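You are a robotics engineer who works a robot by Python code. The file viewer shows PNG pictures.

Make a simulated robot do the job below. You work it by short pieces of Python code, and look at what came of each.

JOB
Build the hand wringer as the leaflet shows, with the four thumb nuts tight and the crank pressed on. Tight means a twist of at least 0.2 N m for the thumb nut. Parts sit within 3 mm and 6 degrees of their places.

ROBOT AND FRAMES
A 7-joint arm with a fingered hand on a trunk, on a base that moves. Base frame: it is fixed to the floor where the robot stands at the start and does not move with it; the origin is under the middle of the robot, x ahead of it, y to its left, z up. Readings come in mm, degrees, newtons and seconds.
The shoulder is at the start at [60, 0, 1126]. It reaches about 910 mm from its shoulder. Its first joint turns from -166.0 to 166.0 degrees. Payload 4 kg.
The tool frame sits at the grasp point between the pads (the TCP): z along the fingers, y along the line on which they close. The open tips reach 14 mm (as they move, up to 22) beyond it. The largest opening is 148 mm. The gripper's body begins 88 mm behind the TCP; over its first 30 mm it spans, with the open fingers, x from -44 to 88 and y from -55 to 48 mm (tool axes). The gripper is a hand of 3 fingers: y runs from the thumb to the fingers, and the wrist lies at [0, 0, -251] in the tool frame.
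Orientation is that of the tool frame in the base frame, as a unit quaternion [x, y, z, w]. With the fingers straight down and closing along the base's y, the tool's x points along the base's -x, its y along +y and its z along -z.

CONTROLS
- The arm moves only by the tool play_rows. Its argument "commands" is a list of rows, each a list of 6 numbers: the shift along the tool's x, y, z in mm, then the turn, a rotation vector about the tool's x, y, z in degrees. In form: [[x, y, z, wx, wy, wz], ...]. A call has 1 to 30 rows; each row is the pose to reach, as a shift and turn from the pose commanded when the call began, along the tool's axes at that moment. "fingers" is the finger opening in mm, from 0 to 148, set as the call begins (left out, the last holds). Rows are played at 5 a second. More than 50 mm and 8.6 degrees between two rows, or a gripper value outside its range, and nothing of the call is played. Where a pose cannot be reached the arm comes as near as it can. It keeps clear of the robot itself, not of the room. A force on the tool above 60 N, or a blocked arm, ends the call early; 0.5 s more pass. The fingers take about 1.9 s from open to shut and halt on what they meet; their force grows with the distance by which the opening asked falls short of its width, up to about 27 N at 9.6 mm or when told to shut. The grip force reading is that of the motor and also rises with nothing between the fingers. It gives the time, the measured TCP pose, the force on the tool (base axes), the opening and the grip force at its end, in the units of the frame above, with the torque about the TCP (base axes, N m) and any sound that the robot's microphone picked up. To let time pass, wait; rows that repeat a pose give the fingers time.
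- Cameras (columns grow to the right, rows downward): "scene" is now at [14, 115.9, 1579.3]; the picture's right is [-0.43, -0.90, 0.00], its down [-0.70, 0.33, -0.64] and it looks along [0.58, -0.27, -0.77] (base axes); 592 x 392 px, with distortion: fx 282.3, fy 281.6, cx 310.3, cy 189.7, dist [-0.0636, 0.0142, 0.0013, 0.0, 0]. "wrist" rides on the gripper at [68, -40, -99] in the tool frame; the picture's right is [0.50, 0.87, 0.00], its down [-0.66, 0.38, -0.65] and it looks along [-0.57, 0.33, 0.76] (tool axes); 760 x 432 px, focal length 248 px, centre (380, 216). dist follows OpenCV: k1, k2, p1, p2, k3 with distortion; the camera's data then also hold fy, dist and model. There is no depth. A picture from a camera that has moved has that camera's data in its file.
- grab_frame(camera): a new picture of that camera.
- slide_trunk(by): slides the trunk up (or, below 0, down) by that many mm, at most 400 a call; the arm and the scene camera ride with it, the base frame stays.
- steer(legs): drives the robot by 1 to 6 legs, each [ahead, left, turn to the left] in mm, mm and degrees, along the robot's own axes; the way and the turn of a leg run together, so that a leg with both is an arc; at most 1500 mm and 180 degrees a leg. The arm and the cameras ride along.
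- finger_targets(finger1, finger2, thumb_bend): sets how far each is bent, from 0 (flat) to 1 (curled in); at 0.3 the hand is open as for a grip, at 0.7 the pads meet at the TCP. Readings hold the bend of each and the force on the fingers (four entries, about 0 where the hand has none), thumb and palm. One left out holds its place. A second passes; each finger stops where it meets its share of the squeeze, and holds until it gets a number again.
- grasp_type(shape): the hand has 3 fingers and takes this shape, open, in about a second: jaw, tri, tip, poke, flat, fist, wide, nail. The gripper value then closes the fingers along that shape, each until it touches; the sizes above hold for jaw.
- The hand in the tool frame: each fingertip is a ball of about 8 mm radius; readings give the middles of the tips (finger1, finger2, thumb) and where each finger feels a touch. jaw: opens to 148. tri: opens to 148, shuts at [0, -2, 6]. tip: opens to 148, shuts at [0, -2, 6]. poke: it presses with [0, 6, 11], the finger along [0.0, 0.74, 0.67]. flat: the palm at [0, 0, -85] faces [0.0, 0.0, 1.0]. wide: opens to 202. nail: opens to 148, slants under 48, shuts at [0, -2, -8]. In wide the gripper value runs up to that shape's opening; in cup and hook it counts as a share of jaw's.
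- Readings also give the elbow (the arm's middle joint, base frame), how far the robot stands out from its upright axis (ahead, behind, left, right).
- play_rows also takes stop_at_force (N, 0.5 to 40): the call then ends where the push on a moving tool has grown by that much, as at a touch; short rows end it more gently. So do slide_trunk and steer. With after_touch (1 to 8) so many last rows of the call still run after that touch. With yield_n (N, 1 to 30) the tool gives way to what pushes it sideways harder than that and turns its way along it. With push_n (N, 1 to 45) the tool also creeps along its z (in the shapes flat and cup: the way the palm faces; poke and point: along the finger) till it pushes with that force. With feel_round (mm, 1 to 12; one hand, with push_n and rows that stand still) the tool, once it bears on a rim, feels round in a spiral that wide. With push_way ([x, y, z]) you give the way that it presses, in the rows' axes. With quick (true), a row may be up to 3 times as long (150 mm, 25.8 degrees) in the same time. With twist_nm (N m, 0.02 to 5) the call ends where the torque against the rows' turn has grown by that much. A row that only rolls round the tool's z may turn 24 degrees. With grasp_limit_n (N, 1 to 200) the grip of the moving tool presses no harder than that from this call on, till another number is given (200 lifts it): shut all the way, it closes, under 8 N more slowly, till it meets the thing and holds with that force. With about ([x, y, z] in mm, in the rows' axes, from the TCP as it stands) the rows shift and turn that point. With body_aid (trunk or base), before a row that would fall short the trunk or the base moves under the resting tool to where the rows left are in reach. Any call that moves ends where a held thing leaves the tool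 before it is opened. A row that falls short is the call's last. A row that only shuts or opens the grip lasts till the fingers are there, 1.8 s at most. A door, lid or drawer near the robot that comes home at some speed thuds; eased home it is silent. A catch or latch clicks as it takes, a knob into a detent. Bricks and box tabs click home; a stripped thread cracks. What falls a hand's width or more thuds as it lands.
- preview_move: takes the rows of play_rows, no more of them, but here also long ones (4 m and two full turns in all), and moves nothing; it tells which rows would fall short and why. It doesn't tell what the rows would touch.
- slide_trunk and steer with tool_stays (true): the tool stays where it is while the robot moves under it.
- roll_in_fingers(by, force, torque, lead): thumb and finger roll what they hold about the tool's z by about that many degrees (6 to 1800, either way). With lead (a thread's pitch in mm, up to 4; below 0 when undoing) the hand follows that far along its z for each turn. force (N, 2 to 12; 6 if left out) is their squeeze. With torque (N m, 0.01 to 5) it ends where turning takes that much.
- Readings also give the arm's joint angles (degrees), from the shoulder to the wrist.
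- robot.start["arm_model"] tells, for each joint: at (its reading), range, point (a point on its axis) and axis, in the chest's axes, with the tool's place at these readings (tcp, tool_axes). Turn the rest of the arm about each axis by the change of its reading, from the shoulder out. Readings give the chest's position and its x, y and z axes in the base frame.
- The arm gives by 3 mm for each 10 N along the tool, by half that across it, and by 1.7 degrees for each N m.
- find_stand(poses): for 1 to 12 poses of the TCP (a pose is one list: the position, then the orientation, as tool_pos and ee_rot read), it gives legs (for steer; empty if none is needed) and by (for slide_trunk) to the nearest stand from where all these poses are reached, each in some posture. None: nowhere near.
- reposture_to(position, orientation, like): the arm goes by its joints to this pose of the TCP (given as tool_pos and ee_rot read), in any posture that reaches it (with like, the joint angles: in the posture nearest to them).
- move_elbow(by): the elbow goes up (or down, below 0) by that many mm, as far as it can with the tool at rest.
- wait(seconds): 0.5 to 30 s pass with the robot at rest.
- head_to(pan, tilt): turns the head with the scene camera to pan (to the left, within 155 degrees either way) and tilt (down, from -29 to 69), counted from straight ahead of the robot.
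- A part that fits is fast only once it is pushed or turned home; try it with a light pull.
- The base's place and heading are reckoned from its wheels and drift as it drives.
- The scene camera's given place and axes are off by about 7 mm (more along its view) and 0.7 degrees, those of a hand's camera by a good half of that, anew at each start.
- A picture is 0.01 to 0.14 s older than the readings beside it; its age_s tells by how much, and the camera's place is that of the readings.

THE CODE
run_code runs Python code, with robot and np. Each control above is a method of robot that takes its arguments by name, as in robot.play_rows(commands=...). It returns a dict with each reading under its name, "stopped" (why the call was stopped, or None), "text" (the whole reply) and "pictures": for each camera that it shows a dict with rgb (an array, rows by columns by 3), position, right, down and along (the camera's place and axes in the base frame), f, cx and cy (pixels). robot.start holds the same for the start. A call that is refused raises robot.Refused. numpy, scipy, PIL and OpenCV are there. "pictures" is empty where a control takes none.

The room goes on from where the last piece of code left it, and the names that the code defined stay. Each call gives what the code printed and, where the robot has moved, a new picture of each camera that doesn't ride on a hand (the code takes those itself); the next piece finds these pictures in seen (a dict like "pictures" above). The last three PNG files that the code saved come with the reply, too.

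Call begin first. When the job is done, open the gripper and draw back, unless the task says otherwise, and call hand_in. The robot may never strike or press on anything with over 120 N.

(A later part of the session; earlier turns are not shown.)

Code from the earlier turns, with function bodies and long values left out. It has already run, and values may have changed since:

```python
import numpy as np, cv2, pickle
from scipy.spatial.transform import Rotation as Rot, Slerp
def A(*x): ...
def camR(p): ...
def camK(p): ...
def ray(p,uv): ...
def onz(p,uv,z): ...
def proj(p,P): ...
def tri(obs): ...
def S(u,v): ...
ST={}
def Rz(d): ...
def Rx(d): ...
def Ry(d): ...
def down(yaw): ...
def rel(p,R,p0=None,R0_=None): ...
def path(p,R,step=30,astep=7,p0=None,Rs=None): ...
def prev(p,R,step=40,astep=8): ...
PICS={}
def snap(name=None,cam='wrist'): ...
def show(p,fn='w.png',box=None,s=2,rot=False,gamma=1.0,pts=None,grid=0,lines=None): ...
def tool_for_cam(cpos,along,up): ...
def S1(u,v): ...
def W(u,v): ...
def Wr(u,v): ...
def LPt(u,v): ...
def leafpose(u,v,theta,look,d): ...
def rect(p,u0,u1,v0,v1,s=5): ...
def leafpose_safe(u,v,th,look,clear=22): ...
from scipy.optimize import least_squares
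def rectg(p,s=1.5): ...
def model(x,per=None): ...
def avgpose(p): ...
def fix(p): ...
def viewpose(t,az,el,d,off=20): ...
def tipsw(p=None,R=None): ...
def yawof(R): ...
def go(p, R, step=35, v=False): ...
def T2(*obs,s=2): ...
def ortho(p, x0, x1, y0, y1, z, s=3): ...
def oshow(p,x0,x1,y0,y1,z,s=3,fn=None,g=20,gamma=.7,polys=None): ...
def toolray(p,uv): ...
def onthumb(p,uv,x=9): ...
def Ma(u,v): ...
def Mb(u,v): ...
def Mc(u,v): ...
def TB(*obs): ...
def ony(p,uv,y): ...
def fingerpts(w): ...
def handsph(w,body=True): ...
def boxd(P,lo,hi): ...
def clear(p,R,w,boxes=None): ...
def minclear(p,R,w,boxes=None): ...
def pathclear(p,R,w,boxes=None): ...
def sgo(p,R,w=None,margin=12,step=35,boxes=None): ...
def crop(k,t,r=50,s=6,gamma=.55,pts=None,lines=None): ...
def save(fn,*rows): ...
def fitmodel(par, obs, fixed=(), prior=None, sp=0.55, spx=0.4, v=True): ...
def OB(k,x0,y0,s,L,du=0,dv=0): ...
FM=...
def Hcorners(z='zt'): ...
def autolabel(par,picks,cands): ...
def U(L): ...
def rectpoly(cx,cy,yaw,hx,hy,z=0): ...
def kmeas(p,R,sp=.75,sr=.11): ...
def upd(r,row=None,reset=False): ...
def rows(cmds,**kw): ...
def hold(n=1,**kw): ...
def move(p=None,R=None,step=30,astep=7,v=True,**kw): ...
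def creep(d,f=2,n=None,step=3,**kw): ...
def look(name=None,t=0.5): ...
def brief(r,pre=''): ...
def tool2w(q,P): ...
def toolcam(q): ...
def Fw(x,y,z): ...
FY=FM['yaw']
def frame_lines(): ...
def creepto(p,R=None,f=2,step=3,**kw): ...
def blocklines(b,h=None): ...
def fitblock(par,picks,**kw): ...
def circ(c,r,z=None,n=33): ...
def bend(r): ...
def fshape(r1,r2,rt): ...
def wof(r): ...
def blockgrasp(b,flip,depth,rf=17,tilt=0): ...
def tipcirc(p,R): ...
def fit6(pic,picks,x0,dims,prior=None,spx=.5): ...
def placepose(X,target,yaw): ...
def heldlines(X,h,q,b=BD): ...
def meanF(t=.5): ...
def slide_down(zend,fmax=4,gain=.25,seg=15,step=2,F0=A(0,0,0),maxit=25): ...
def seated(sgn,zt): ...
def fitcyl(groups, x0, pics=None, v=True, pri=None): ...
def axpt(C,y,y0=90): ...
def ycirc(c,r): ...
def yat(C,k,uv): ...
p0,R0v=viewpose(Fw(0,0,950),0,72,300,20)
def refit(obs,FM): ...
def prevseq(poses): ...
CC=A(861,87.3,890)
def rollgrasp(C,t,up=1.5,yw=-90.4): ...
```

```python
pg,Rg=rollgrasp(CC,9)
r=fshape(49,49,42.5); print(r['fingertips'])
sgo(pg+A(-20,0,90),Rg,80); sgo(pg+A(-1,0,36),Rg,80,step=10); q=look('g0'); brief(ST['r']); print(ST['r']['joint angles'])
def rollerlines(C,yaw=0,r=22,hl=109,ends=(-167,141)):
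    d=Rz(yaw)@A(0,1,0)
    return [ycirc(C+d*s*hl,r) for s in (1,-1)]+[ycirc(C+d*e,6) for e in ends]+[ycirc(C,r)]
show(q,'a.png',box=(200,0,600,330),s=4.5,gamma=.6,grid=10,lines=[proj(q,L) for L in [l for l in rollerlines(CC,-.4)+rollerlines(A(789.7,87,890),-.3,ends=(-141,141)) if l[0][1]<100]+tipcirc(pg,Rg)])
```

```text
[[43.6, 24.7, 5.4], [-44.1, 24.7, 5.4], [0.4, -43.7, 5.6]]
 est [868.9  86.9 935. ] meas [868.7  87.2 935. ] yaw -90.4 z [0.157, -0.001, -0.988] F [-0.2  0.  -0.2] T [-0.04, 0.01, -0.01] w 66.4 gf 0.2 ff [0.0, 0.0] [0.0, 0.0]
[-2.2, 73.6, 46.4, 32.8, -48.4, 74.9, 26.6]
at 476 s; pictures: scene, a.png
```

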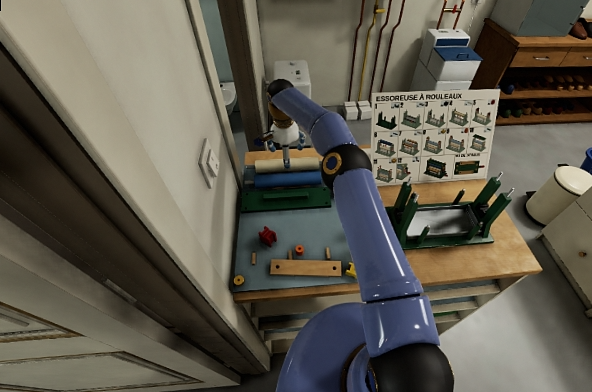

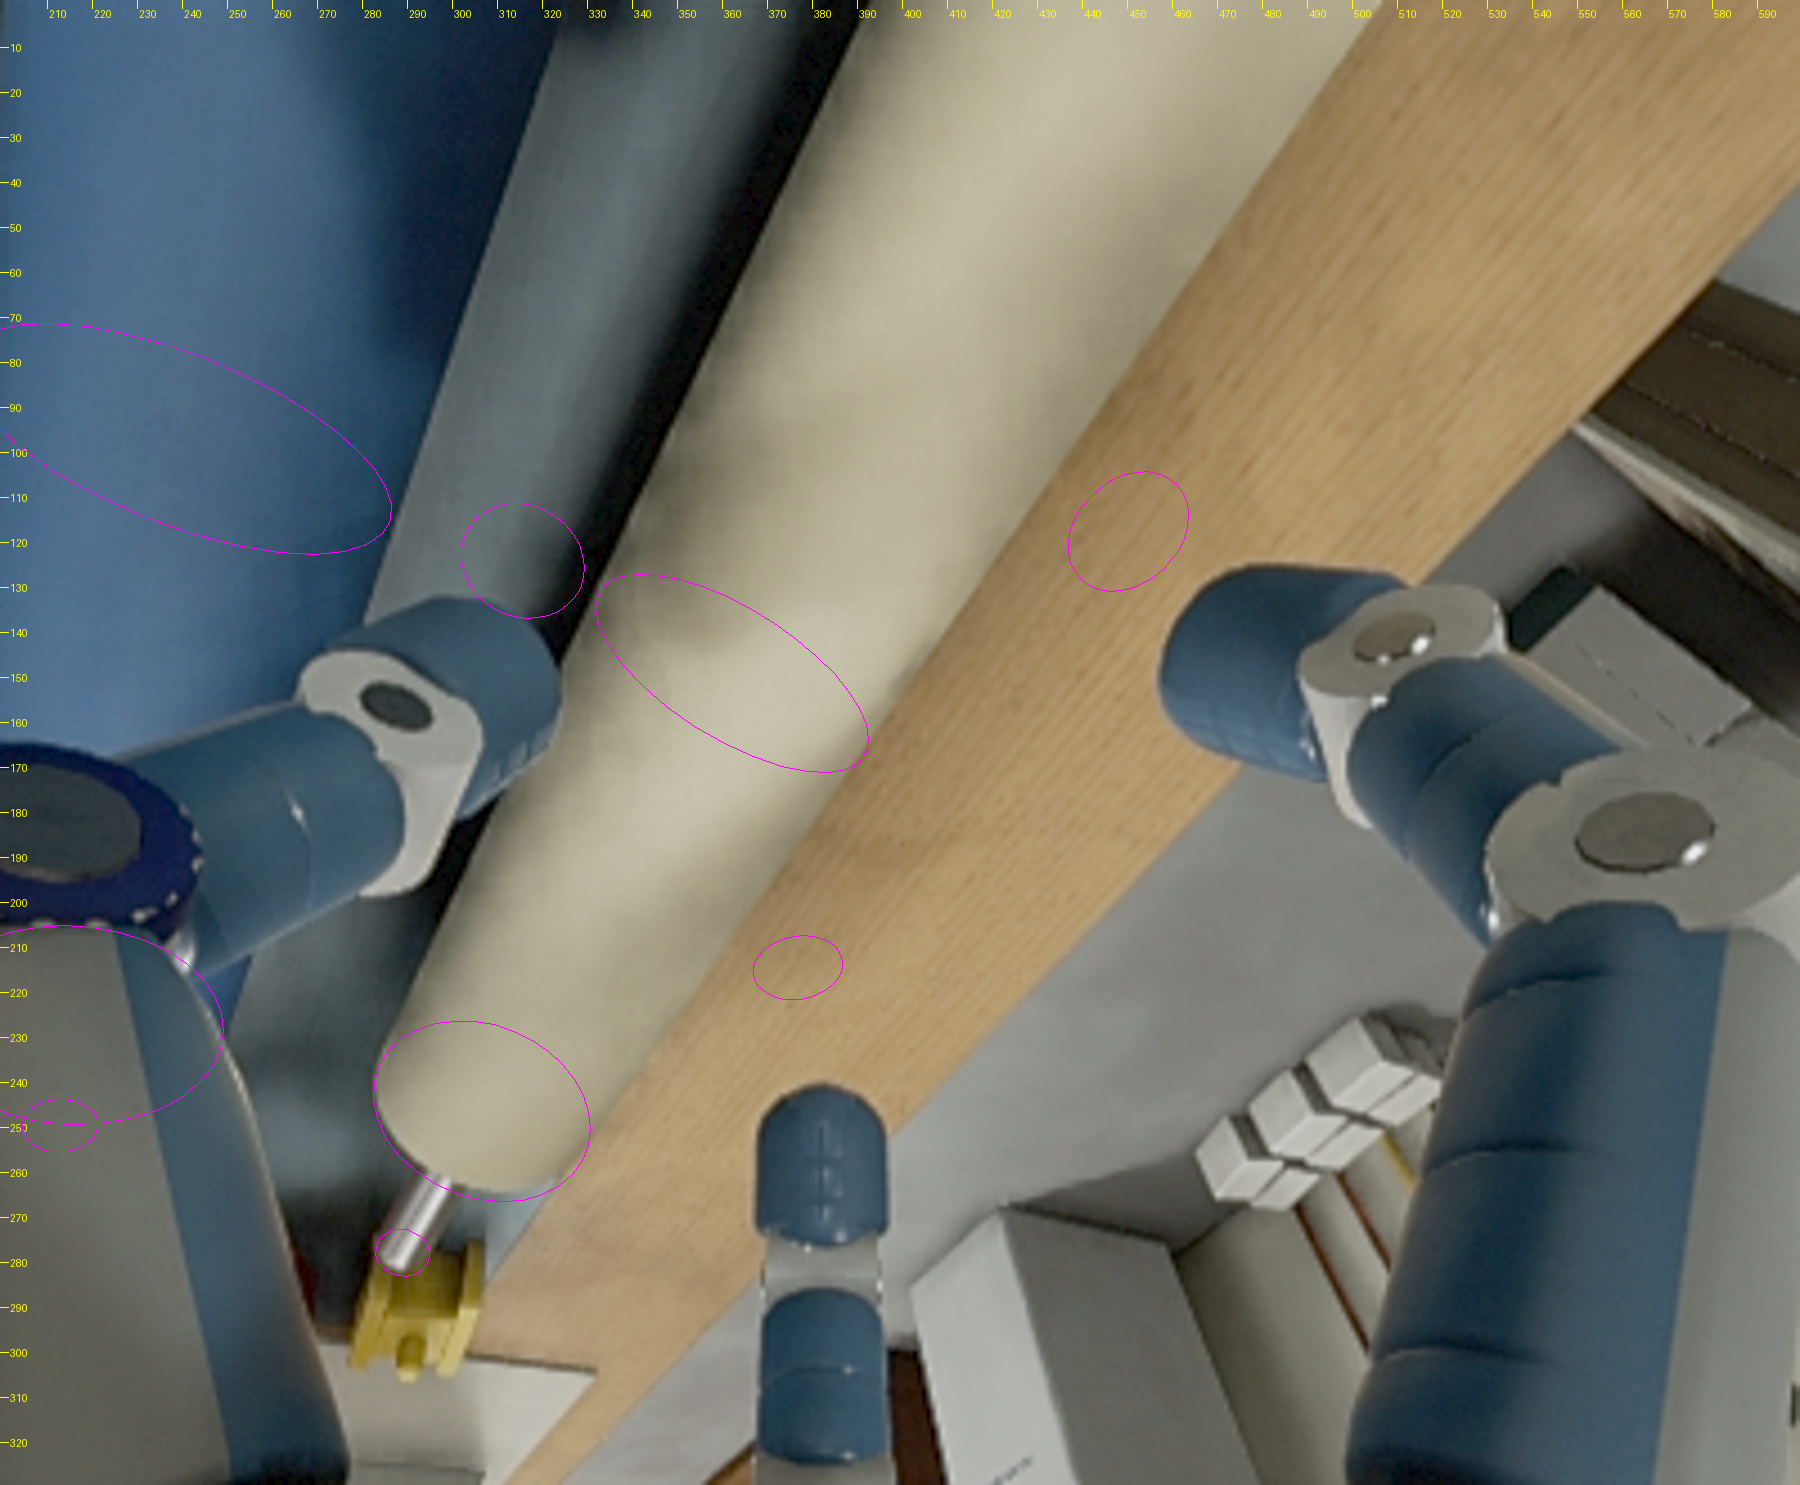

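```python
r=creepto(pg-A(0,0,1.5),Rg,3,2); brief(r)
assert ST['p'][2]<pg[2]+2
r=hold(3,fingers=30,grasp_limit_n=22); r=upd(robot.wait(seconds=.6)); brief(r); print(r['fingertips'])
r=creep([0,0,30],8,step=3); brief(r); q=look('g1'); brief(ST['r']); print(ST['r']['fingertips'])
show(q,'a.png',gamma=.6)
```

```text
est [870.   87.  897.5] meas [870.1  86.1 897.7] yaw -90.4 z [0.156, -0.0, -0.988] F [-0.1 -1.1  1.4] T [-0.02, 0.04, 0.06] w 66.1 gf 0.5 ff [0.0, 0.0] [1.2, 0.0]
     touch: [-, -, [-0.5, -57.8, -13.4]]
 est [870.   86.9 897.6] meas [869.8  87.2 897.6] yaw -90.4 z [0.157, -0.001, -0.988] F [ 0.  -0.2 -0.7] T [0.02, -0.06, 0.0] w 49.0 gf 21.7 ff [11.8, 11.4] [23.9, 0.1]
     touch: [[16.1, 11.2, 2.4], [-17.4, 10.7, 2.8], [-0.1, -31.4, 6.6]]
[[15.9, 16.0, 2.4], [-16.4, 15.7, 2.7], [-0.2, -37.4, 6.2]]
 est [870.   86.9 927.6] meas [870.1  88.4 928.2] yaw -90.4 z [0.157, -0.001, -0.988] F [ 0.6  0.6 -5.8] T [0.01, -0.06, 0.0] w 49.1 gf 21.7 ff [11.9, 11.3] [24.0, 0.1]
     touch: [[16.2, 11.1, 1.9], [-17.1, 10.9, 2.9], [0.5, -32.5, 6.4]]
 est [870.   86.9 927.6] meas [870.   88.4 928.2] yaw -90.4 z [0.157, -0.001, -0.988] F [ 0.3 -0.2 -6.1] T [-0.02, -0.11, 0.02] w 49.1 gf 22.0 ff [12.3, 11.3] [24.3, 0.0]
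     touch: [[15.4, 10.5, 1.6], [-16.3, 11.0, 2.2], [0.5, -33.6, 5.5]]
[[15.9, 16.0, 2.4], [-16.4, 15.7, 2.7], [-0.2, -37.4, 6.2]]
at 487 s; pictures: scene, a.png
```

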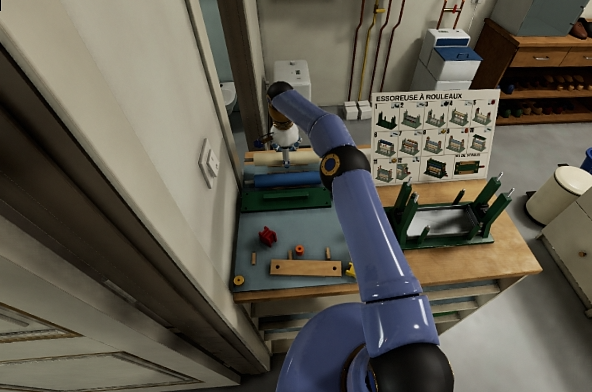

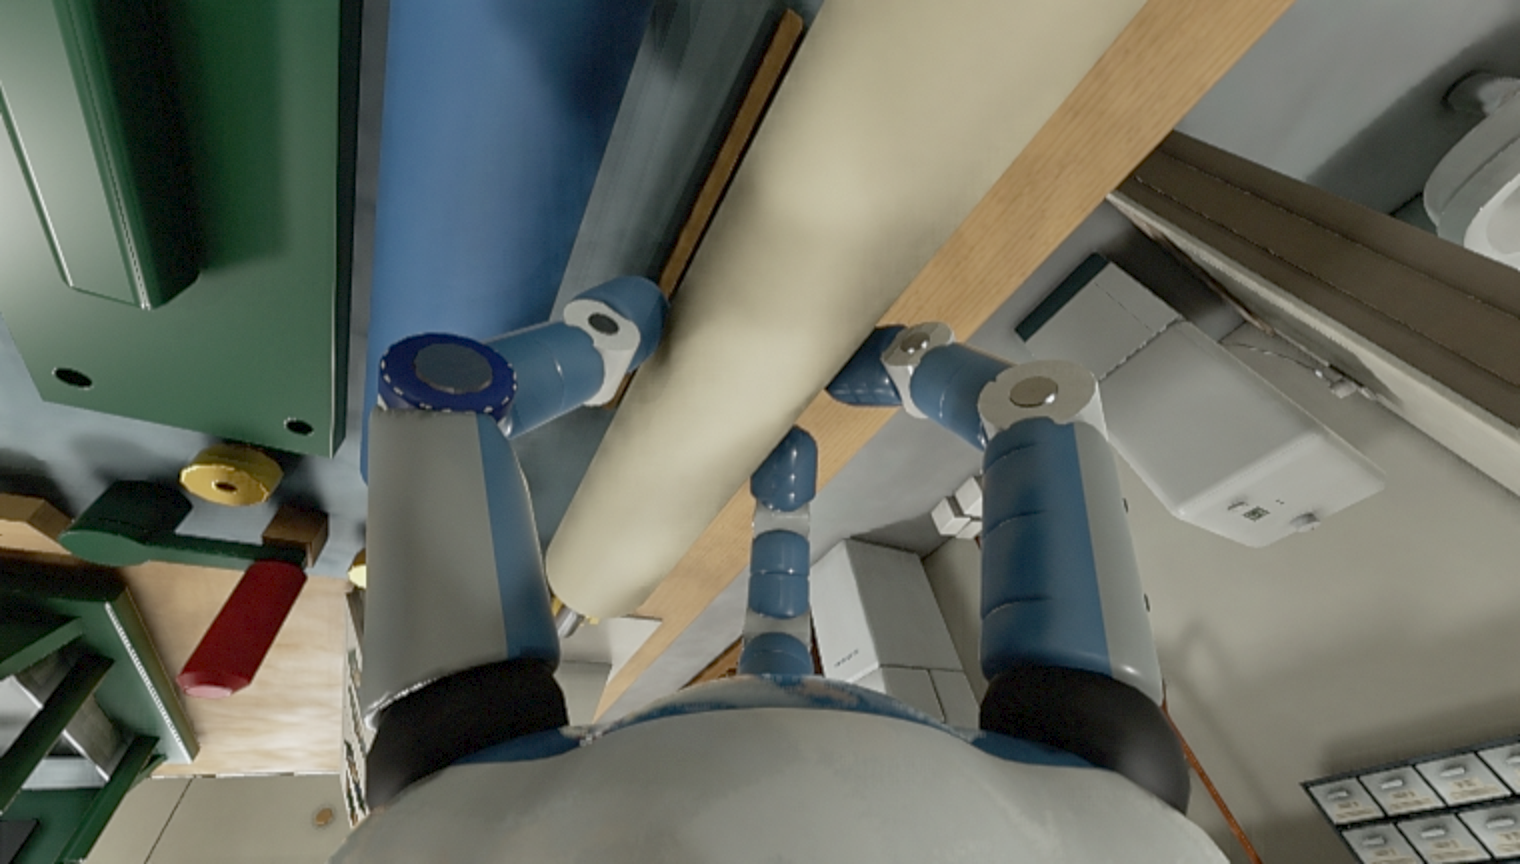

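```python
ST['F0']=A(0,0,-6)
move([820,70,1030],step=12,v=False); move([640,30,1130],down(-90),step=15,v=False); move(Fw(10,0,1130),down(-90+FY),step=15)
q=look('g2'); brief(ST['r']); print(ST['r']['fingertips'])
show(q,'a.png',box=(230,0,600,330),s=4.5,gamma=.7,grid=10)
sc=snap('sc','scene'); show(sc,'b.png',box=(360,100,560,260),s=8,grid=10)
```

```text
est [ 597.4 -349.4 1130.1] meas [ 597.5 -349.3 1130.1] yaw -91.0 z [0.001, 0.0, -1.0] F [ 1.2  0.1 -7.1] T [0.03, -0.12, -0.01] w 47.1 gf 21.7 ff [12.2, 11.0] [23.4, 0.0]
     touch: [[11.9, 11.1, 2.2], [-13.3, 11.0, 0.2], [-0.9, -31.6, 5.7]]
 est [ 597.1 -349.5 1130.3] meas [ 597.5 -349.3 1130.1] yaw -91.0 z [0.001, 0.0, -1.0] F [ 0.  -0.4 -5.8] T [0.03, -0.03, 0.02] w 47.1 gf 21.8 ff [12.3, 11.0] [23.4, 0.0]
     touch: [[12.1, 10.7, 1.7], [-13.3, 11.2, 0.2], [0.3, -31.9, 5.4]]
[[12.3, 16.1, 1.6], [-12.4, 16.3, 1.0], [-0.2, -37.4, 6.2]]
at 499 s; pictures: scene, a.png, b.png
```

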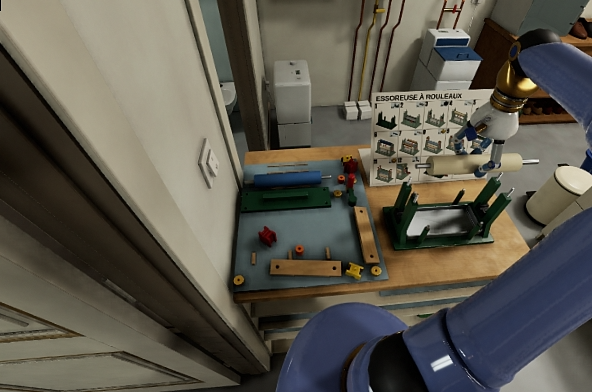

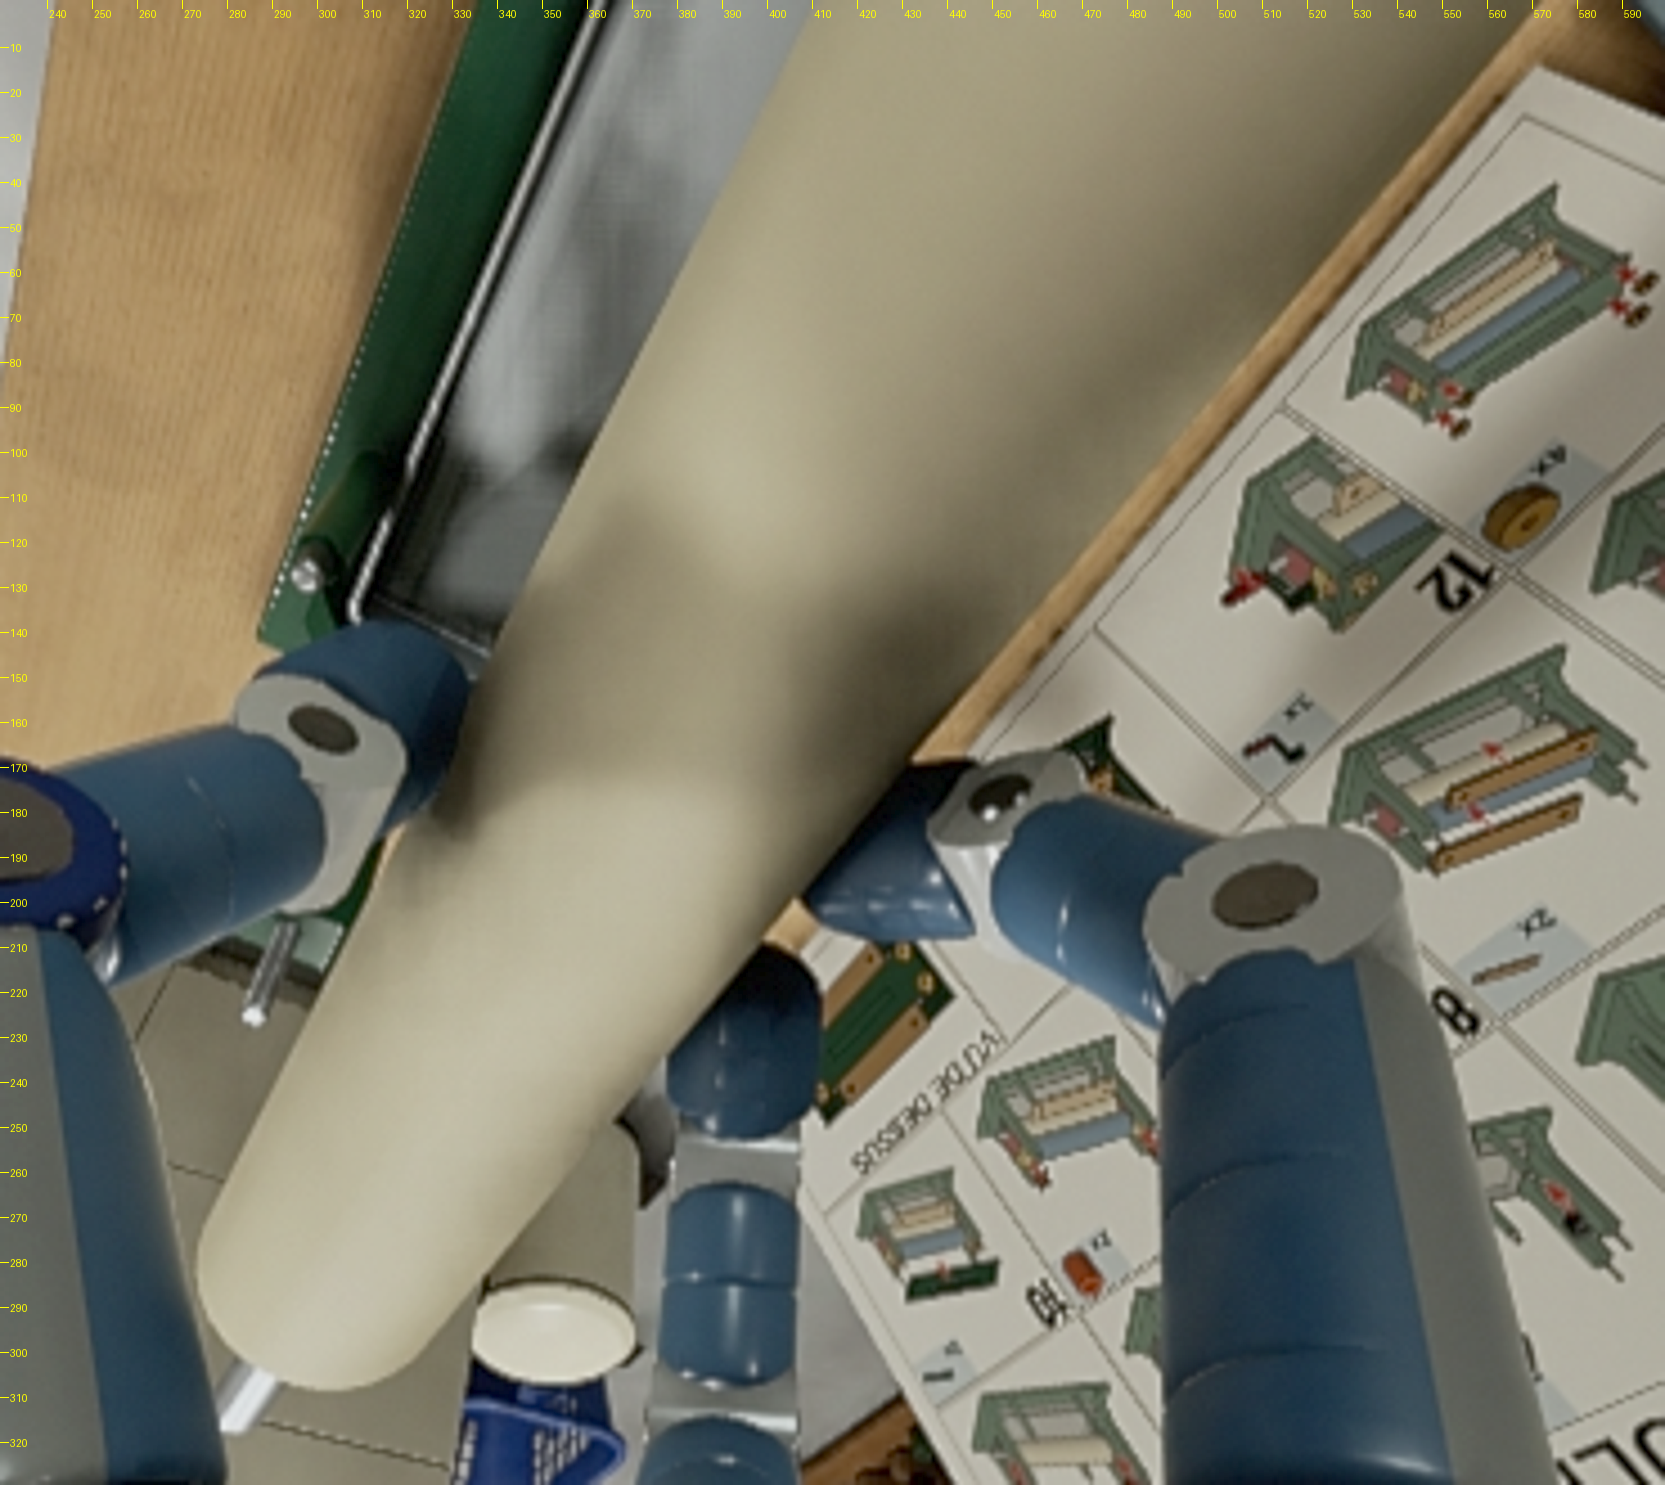

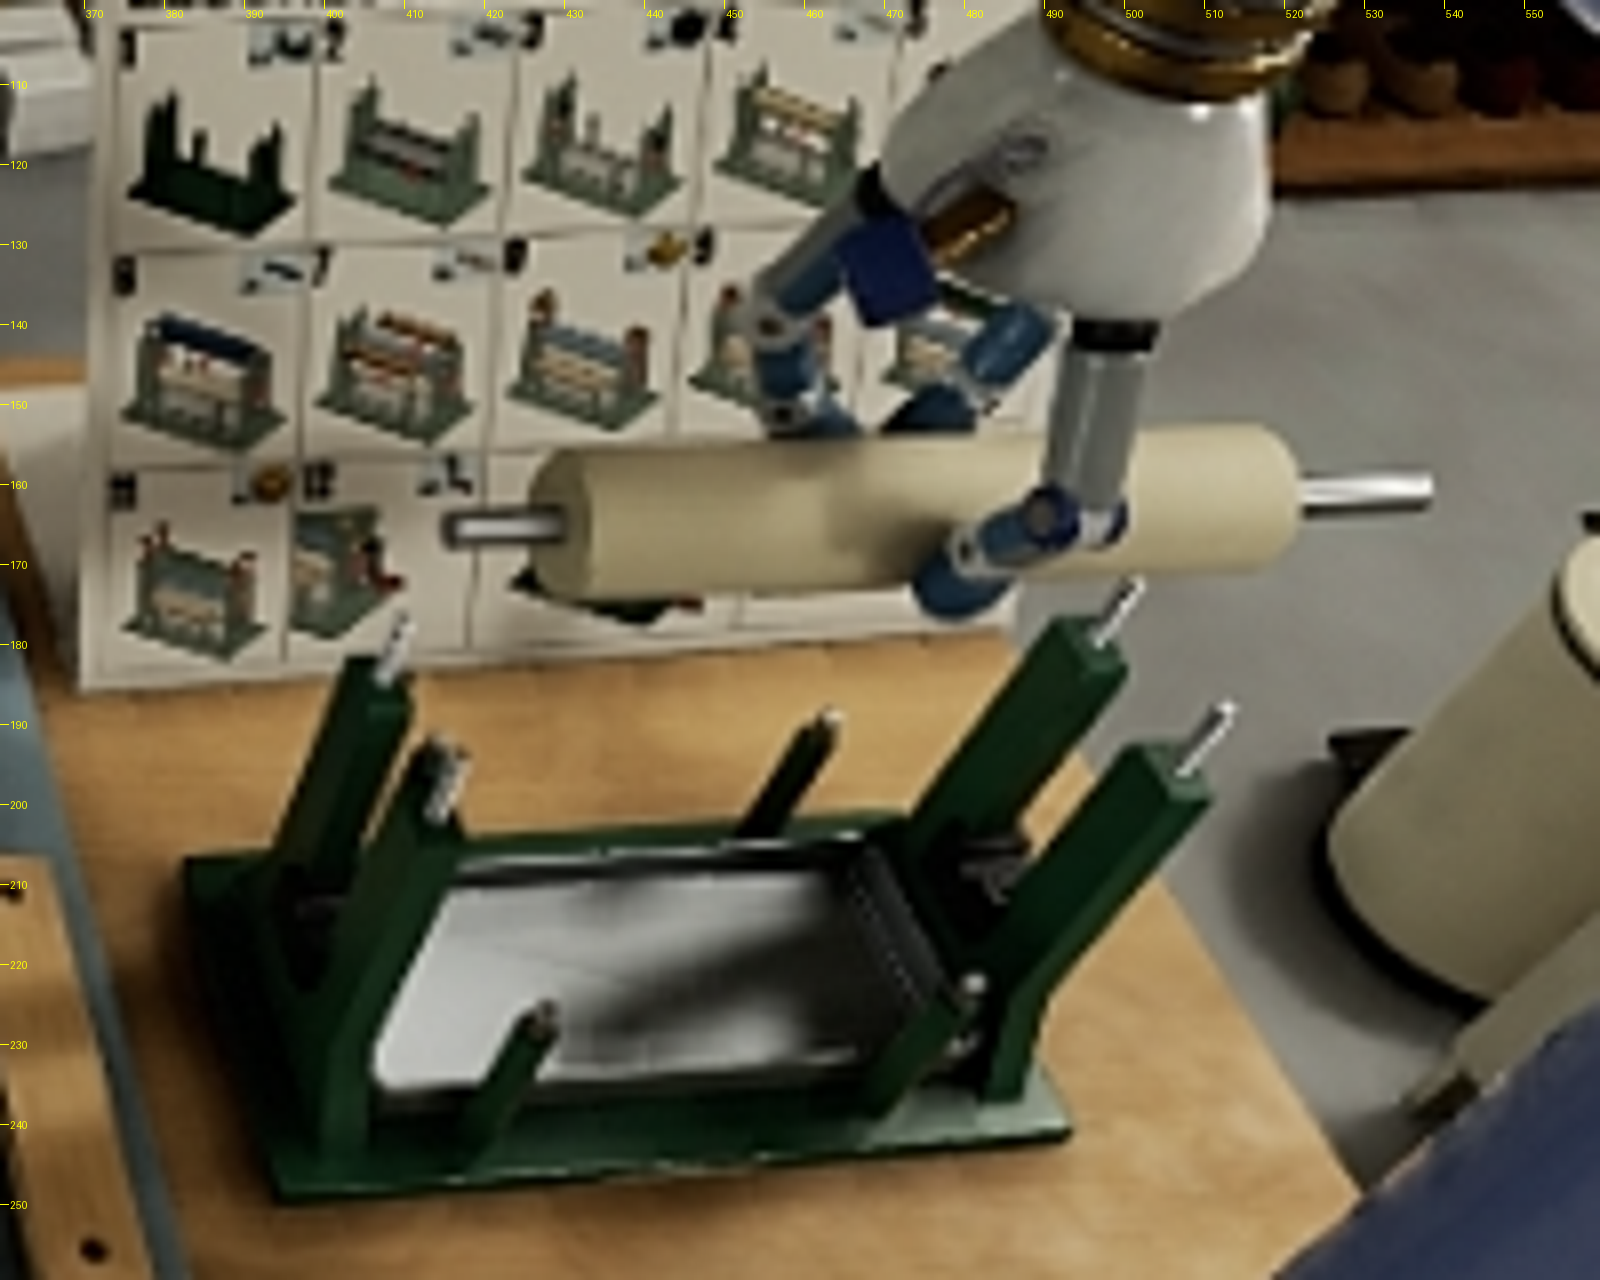

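```python
def fitroller(k,sil,endp,C0):
    p=PICS[k]
    def res(x):
        c=x[:3]; d=A(x[3]/100,1,x[4]/100); d/=np.linalg.norm(d); r=[]
        for _,_,uv in sil:
            o,vv=ray(p,uv); n=np.cross(vv,d); n/=np.linalg.norm(n); r.append((abs((o-c)@n)-22)/.25)
        e=c-108.3*d
        for _,_,uv in endp:
            o,vv=ray(p,uv); P=o+vv*((e-o)@d)/(vv@d); r.append((np.linalg.norm(P-e)-21.7)/.4)
        return np.r_[r,(x-np.r_[C0,1.8,0])/[5,2,5,3,3]]
    s=least_squares(res,np.r_[C0,1.8,0.]); print(np.round(s.x,2).tolist(),np.round(np.sqrt(np.diag(np.linalg.inv(s.jac.T@s.jac))),2).tolist(),np.round(s.fun,1))
    d=A(s.x[3]/100,1,s.x[4]/100); d/=np.linalg.norm(d)
    return p['aR'].T@(s.x[:3]-p['ap']), p['aR'].T@d
ct,dt=fitroller('g2',OB('g2',230,0,4.5,U([(808,5),(600,425),(500,630),(370,905),(215,1215),(1530,5),(1200,395),(930,740),(700,1015),(470,1290)])),OB('g2',230,0,4.5,U([(330,1390),(202,1300),(240,1357),(400,1368)])),Fw(0,0,1125))
print(ct,np.round(dt,4).tolist())
def rollerpose(z,dx=0,dy=0):
    R=down(-90+FY); d=R@dt; t=Rz(FY)@A(0,1,0); ax=np.cross(d,t); R=Rot.from_rotvec(ax).as_matrix()@R
    return Fw(dx,dy,z)-R@ct,R
print(rollerpose(1100))
```

```text
[586.08, -351.8, 1125.05, 1.0, 2.05] [0.12, 1.29, 0.38, 0.19, 0.5] [-0.   0.6  0.5 -1.7 -0.5  0.3 -2.   1.8  0.7 -1.2 -0.2  0.8  0.2 -0.4 -0.2 -1.2  0.  -0.3  0.7]
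[ -2.5 -11.    5.3] [0.9998, -0.0066, -0.02]
(array([ 598.2, -347.2, 1105.2]), array([[ 0.,  1., -0.],
       [ 1., -0., -0.],
       [-0.,  0., -1.]]))
at 499 s; pictures: none, as the robot has not moved
```

```python
ct[0]=-1.8
p,R=rollerpose(1080); move(p,R,step=10,v=False)
p,R=rollerpose(968); r=creepto(p,R,3,5); brief(r)
q=look('g3'); print(ST['r']['fingertips'])
C=q['ap']+q['aR']@ct
show(q,'a.png',box=(230,0,600,360),s=4.2,gamma=.6,grid=10,lines=[proj(q,L) for L in [l for l in rollerlines(C,FY) if l[0][1]<-330]+blocklines(seated(-1,940.3),26)])
sc=snap('sc','scene'); show(sc,'b.png',box=(360,120,560,260),s=8,grid=10,gamma=.7)
```

```text
est [ 598.1 -347.9  973.6] meas [ 597.9 -348.   974.3] yaw -91.4 z [-0.0, -0.02, -1.0] F [-0.2 -0.1 -5.7] T [-0.01, -0.06, -0.01] w 47.2 gf 22.0 ff [12.6, 11.9] [24.7, 0.0]
     touch: [[10.8, 9.8, 0.9], [-11.2, 10.0, 1.0], [-0.1, -32.6, 6.1]]
[[10.7, 14.5, 0.7], [-11.9, 14.9, 0.3], [-0.2, -37.4, 6.2]]
at 506 s; pictures: scene, a.png, b.png
```

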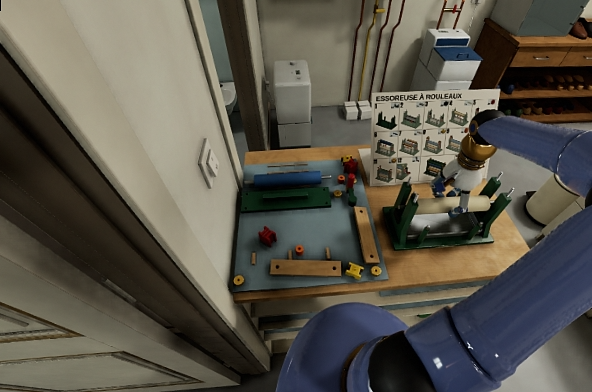

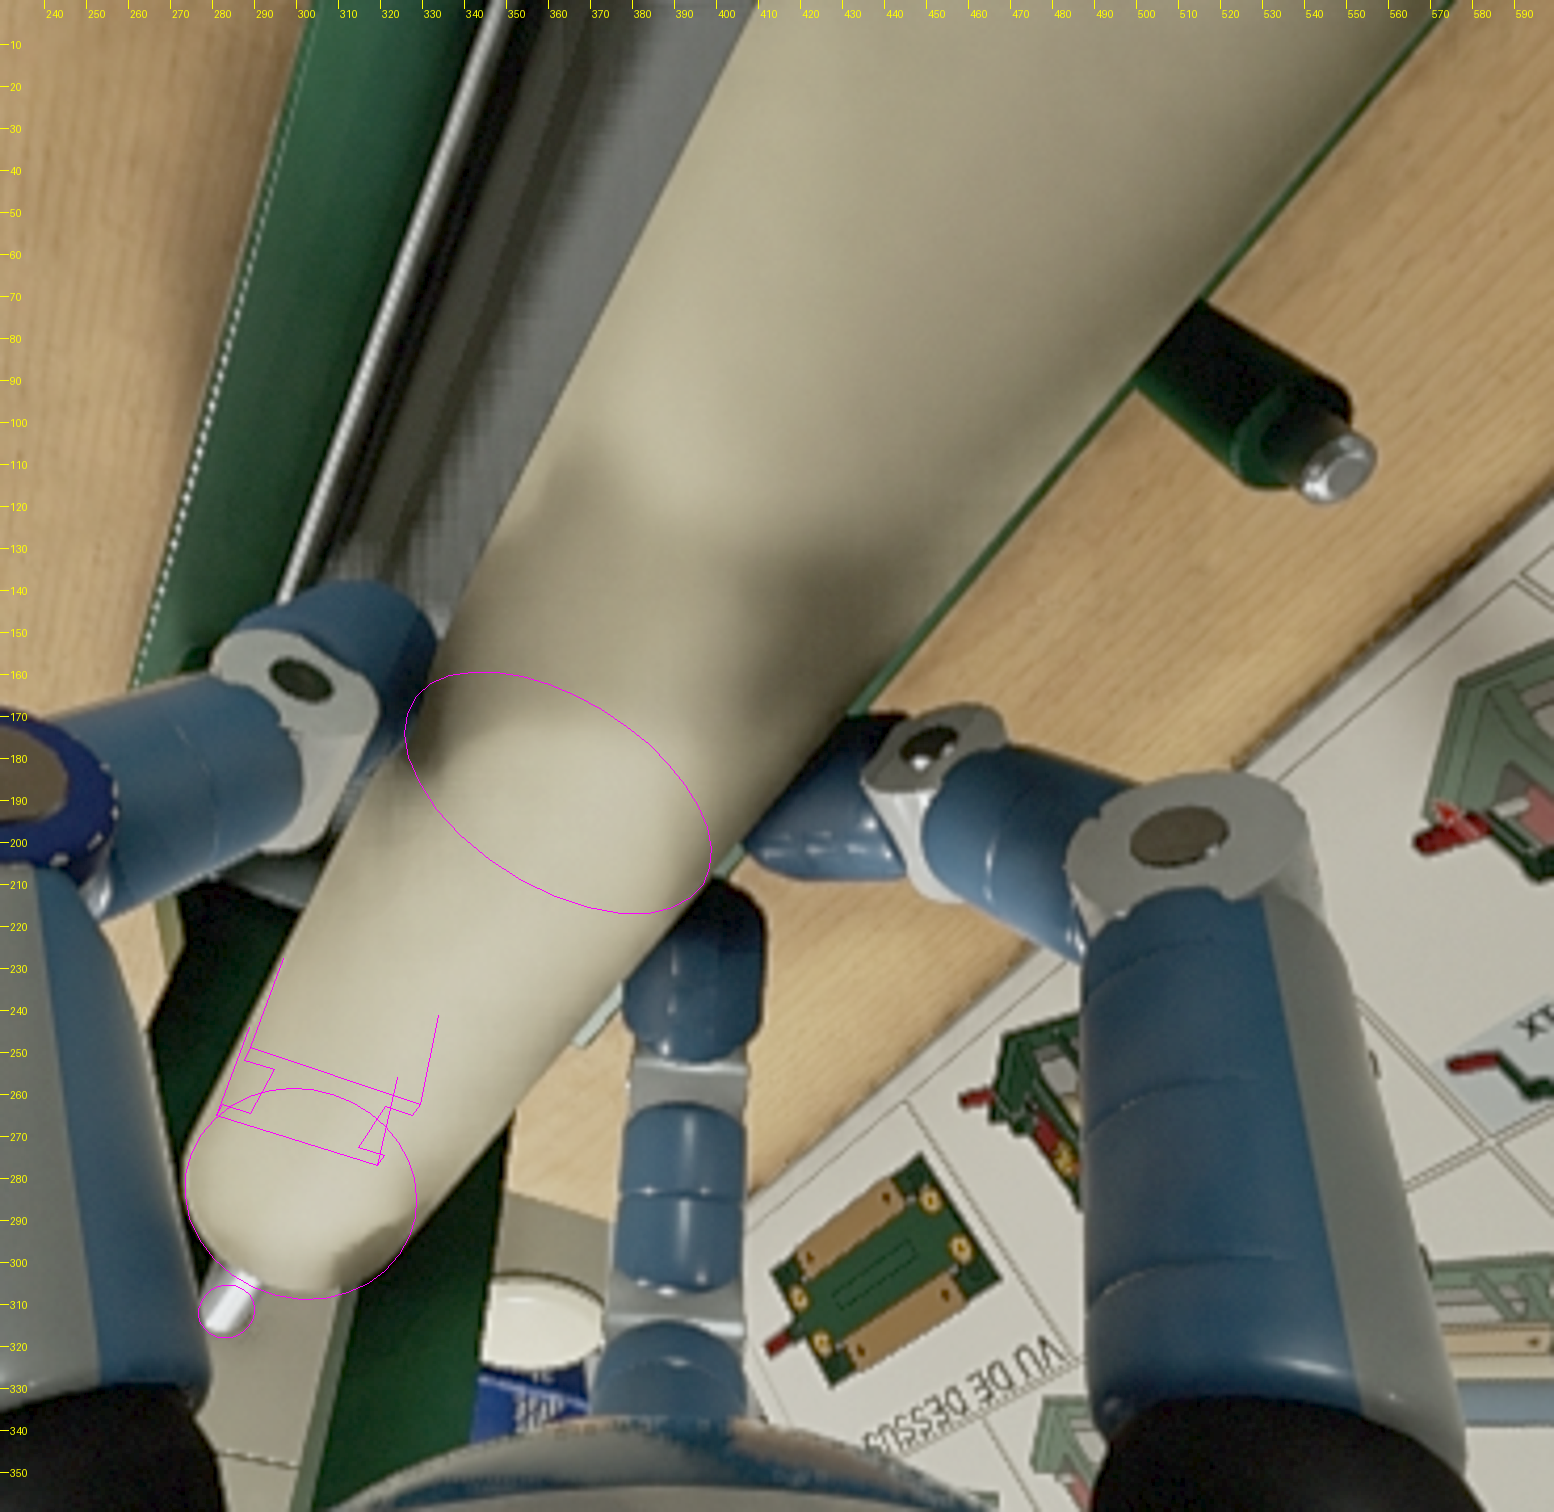

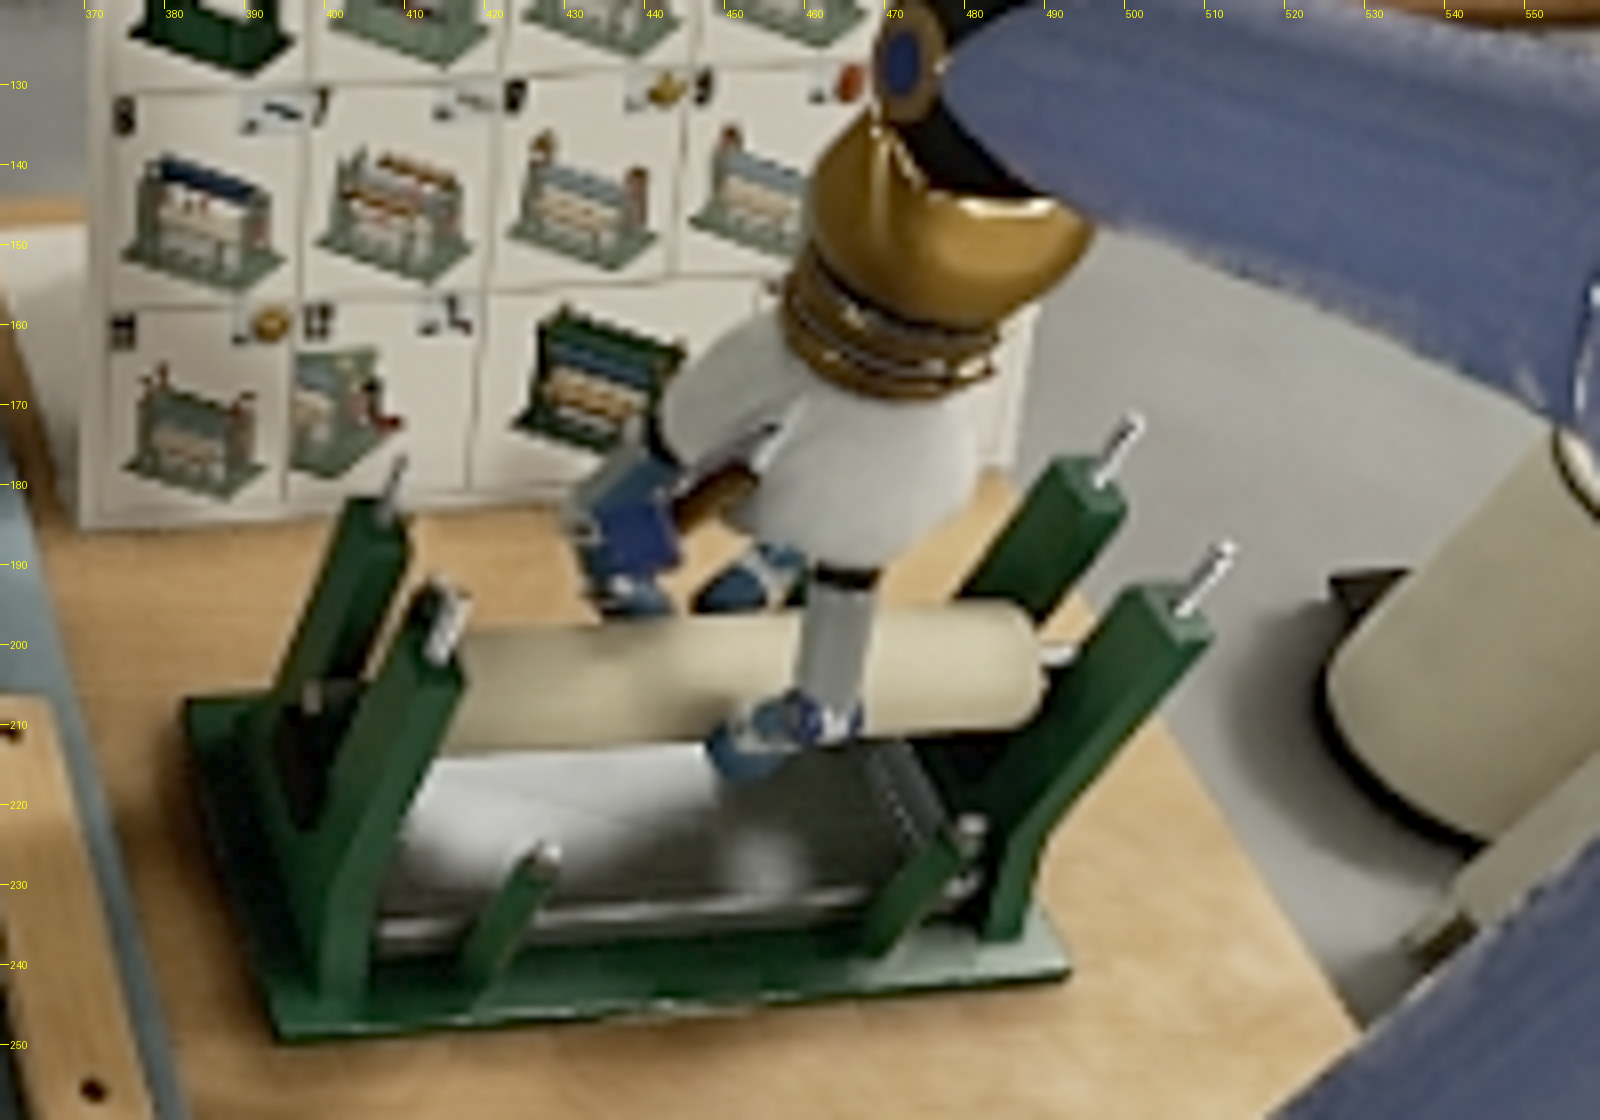

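```python
p,R=rollerpose(934); r=creepto(p,R,3,1.5); brief(r); r=upd(robot.wait(seconds=.5)); brief(r); print('axis z',(ST['mp']+ST['mR']@ct))
```

```text
est [ 597.  -348.3  946. ] meas [ 597.  -348.3  946. ] yaw -91.6 z [0.001, -0.018, -1.0] F [ 1.3  0.  -6. ] T [-0.01, -0.07, 0.0] w 47.2 gf 22.0 ff [13.2, 13.1] [26.3, 0.0]
     touch: [[11.3, 10.3, 0.7], [-11.9, 9.9, 1.5], [-0.3, -33.9, 6.7]] | stopped in row 22: the force on the tool changed by as much as was asked; the commanded pose now lies on the row's line, as far along as the tool got
 est [ 597.6 -348.   946.9] meas [ 598.2 -347.7  947.7] yaw -91.5 z [0.001, -0.018, -1.0] F [ 0.2 -0.  -6.2] T [0.0, -0.05, 0.04] w 47.0 gf 21.7 ff [13.2, 13.5] [26.0, 0.0]
     touch: [[11.3, 10.2, 0.3], [-12.2, 9.5, 0.8], [-0.4, -33.5, 5.8]]
axis z [ 587.1 -349.3  942.4]
at 511 s; pictures: scene
```

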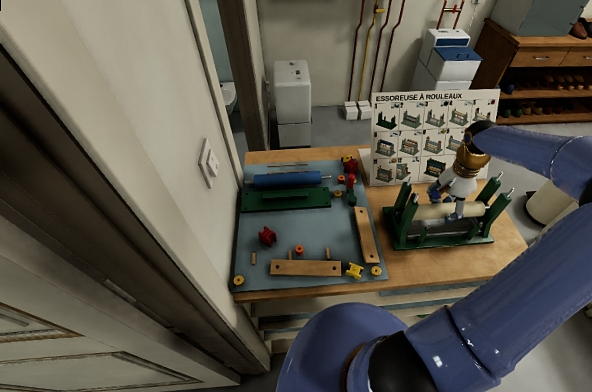

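```python
for i in range(4):
    move(ST['p']-A(0,0,1),v=False); F=meanF(); print(ST['p'],F,ST['r']['wrist_torque'])
    if F[2]>-1.5: break
ST['F0']=A(0,0,0)
r=hold(2,fingers=80); r=upd(robot.wait(seconds=.5),reset=True); brief(r)
r=creep([0,0,50],4,step=4); move(Fw(10,0,1120),step=25)
sgo(p0,R0v); q=look('v2')
CRL=Fw(0,0,940.3)
show(q,'a.png',box=(180,10,580,200),s=4.5,grid=10,gamma=.6,lines=[proj(q,L) for L in frame_lines()+rollerlines(CRL,FY)])
```

```text
[ 597.8 -348.2  945.6] [ 0.6  0.1 -6.1] [0.0, -0.07, 0.06]
[ 597.7 -348.2  944.6] [ 1.9 -0.7 -5.6] [0.0, -0.05, 0.09]
[ 597.7 -348.2  943.6] [ 1.9 -0.2 -3.7] [-0.02, -0.06, 0.02]
[ 597.7 -348.2  942.6] [ 2.6 -0.2 -0.3] [-0.02, -0.02, 0.06]
 est [ 597.4 -348.9  943.5] meas [ 597.4 -348.9  943.5] yaw -91.6 z [-0.0, -0.02, -1.0] F [-0.1 -0.4 -0.2] T [0.0, -0.01, -0.01] w 80.4 gf 0.0 ff [0.0, 0.1] [0.1, 0.0]
 est [ 596.6 -349.  1120.1] meas [ 596.  -348.2 1120.2] yaw -91.6 z [-0.0, -0.02, -1.0] F [-0.2 -0.1  0.1] T [-0.03, -0.01, 0.01] w 80.4 gf 0.1 ff [0.1, 0.2] [0.1, 0.1]
at 526 s; pictures: scene, a.png
```

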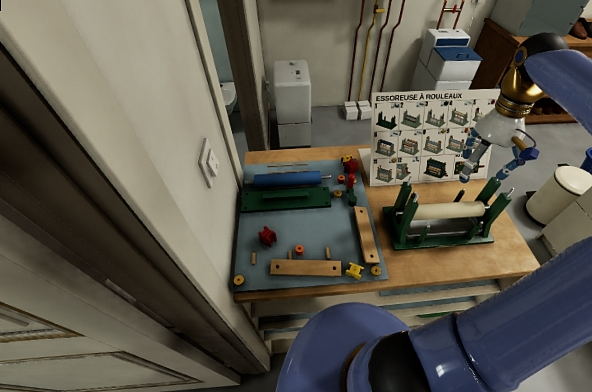

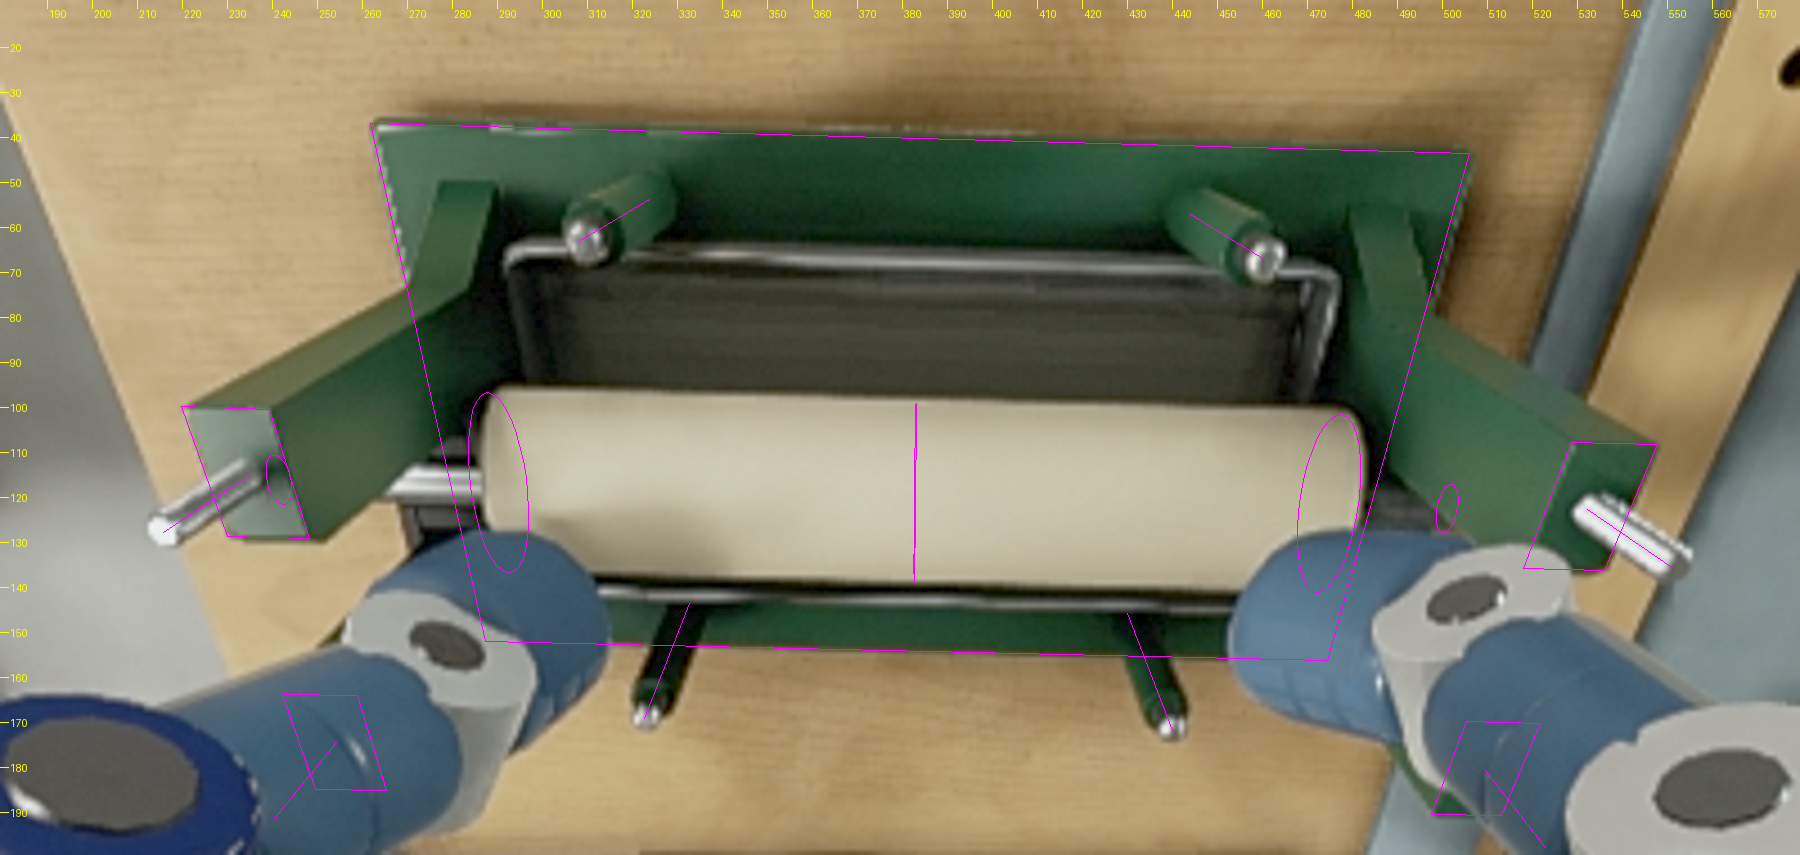

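```python
move(ST['p']+A(0,0,10),v=False,fingers=70)
p,R=viewpose(Fw(0,-105,950),0,75,240,26); sgo(p,R); look('v3')
p,R=viewpose(Fw(0,105,950),0,75,240,26); sgo(p,R); look('v4')
save('a.png',[crop('v3',Fw(0,-110,945),40,10,.5,lines=blocklines(seated(-1,940.3))+rollerlines(CRL,FY)[:2]),crop('v4',Fw(0,110,945),40,10,.5,lines=blocklines(seated(1,940.3))+rollerlines(CRL,FY)[:2])])
sgo([560,0,1100],down(-30))
for nm,t,az,el,d,off in [('k8',[580,150,900],10,62,180,26),('k9',[580,150,900],-110,70,180,26)]:
    p,R=viewpose(t,az,el,d,off)
    if nm=='k9': sgo([580,100,1020],down(-30)); sgo([580,100,1020],down(-140)); p=p+A(0,-25,0)
    sgo(p,R); look(nm)
save('b.png',[crop('k8',[580,155,895],55,7),crop('k9',[580,155,895],55,7)])
```

```text
Traceback (most recent call last):
  File "code77", line 3, in <module>
    p,R=viewpose(Fw(0,-105,950),0,75,240,26); sgo(p,R); look('v3')
                                              ~~~^^^^^
  File "code29", line 7, in sgo
    c=pathclear(np.array(p,float),R,w,boxes); assert c[0]>margin,c
                                                     ^^^^^^^^^^^
AssertionError: (8.8, 'frameR')
at 527 s; pictures: scene
```

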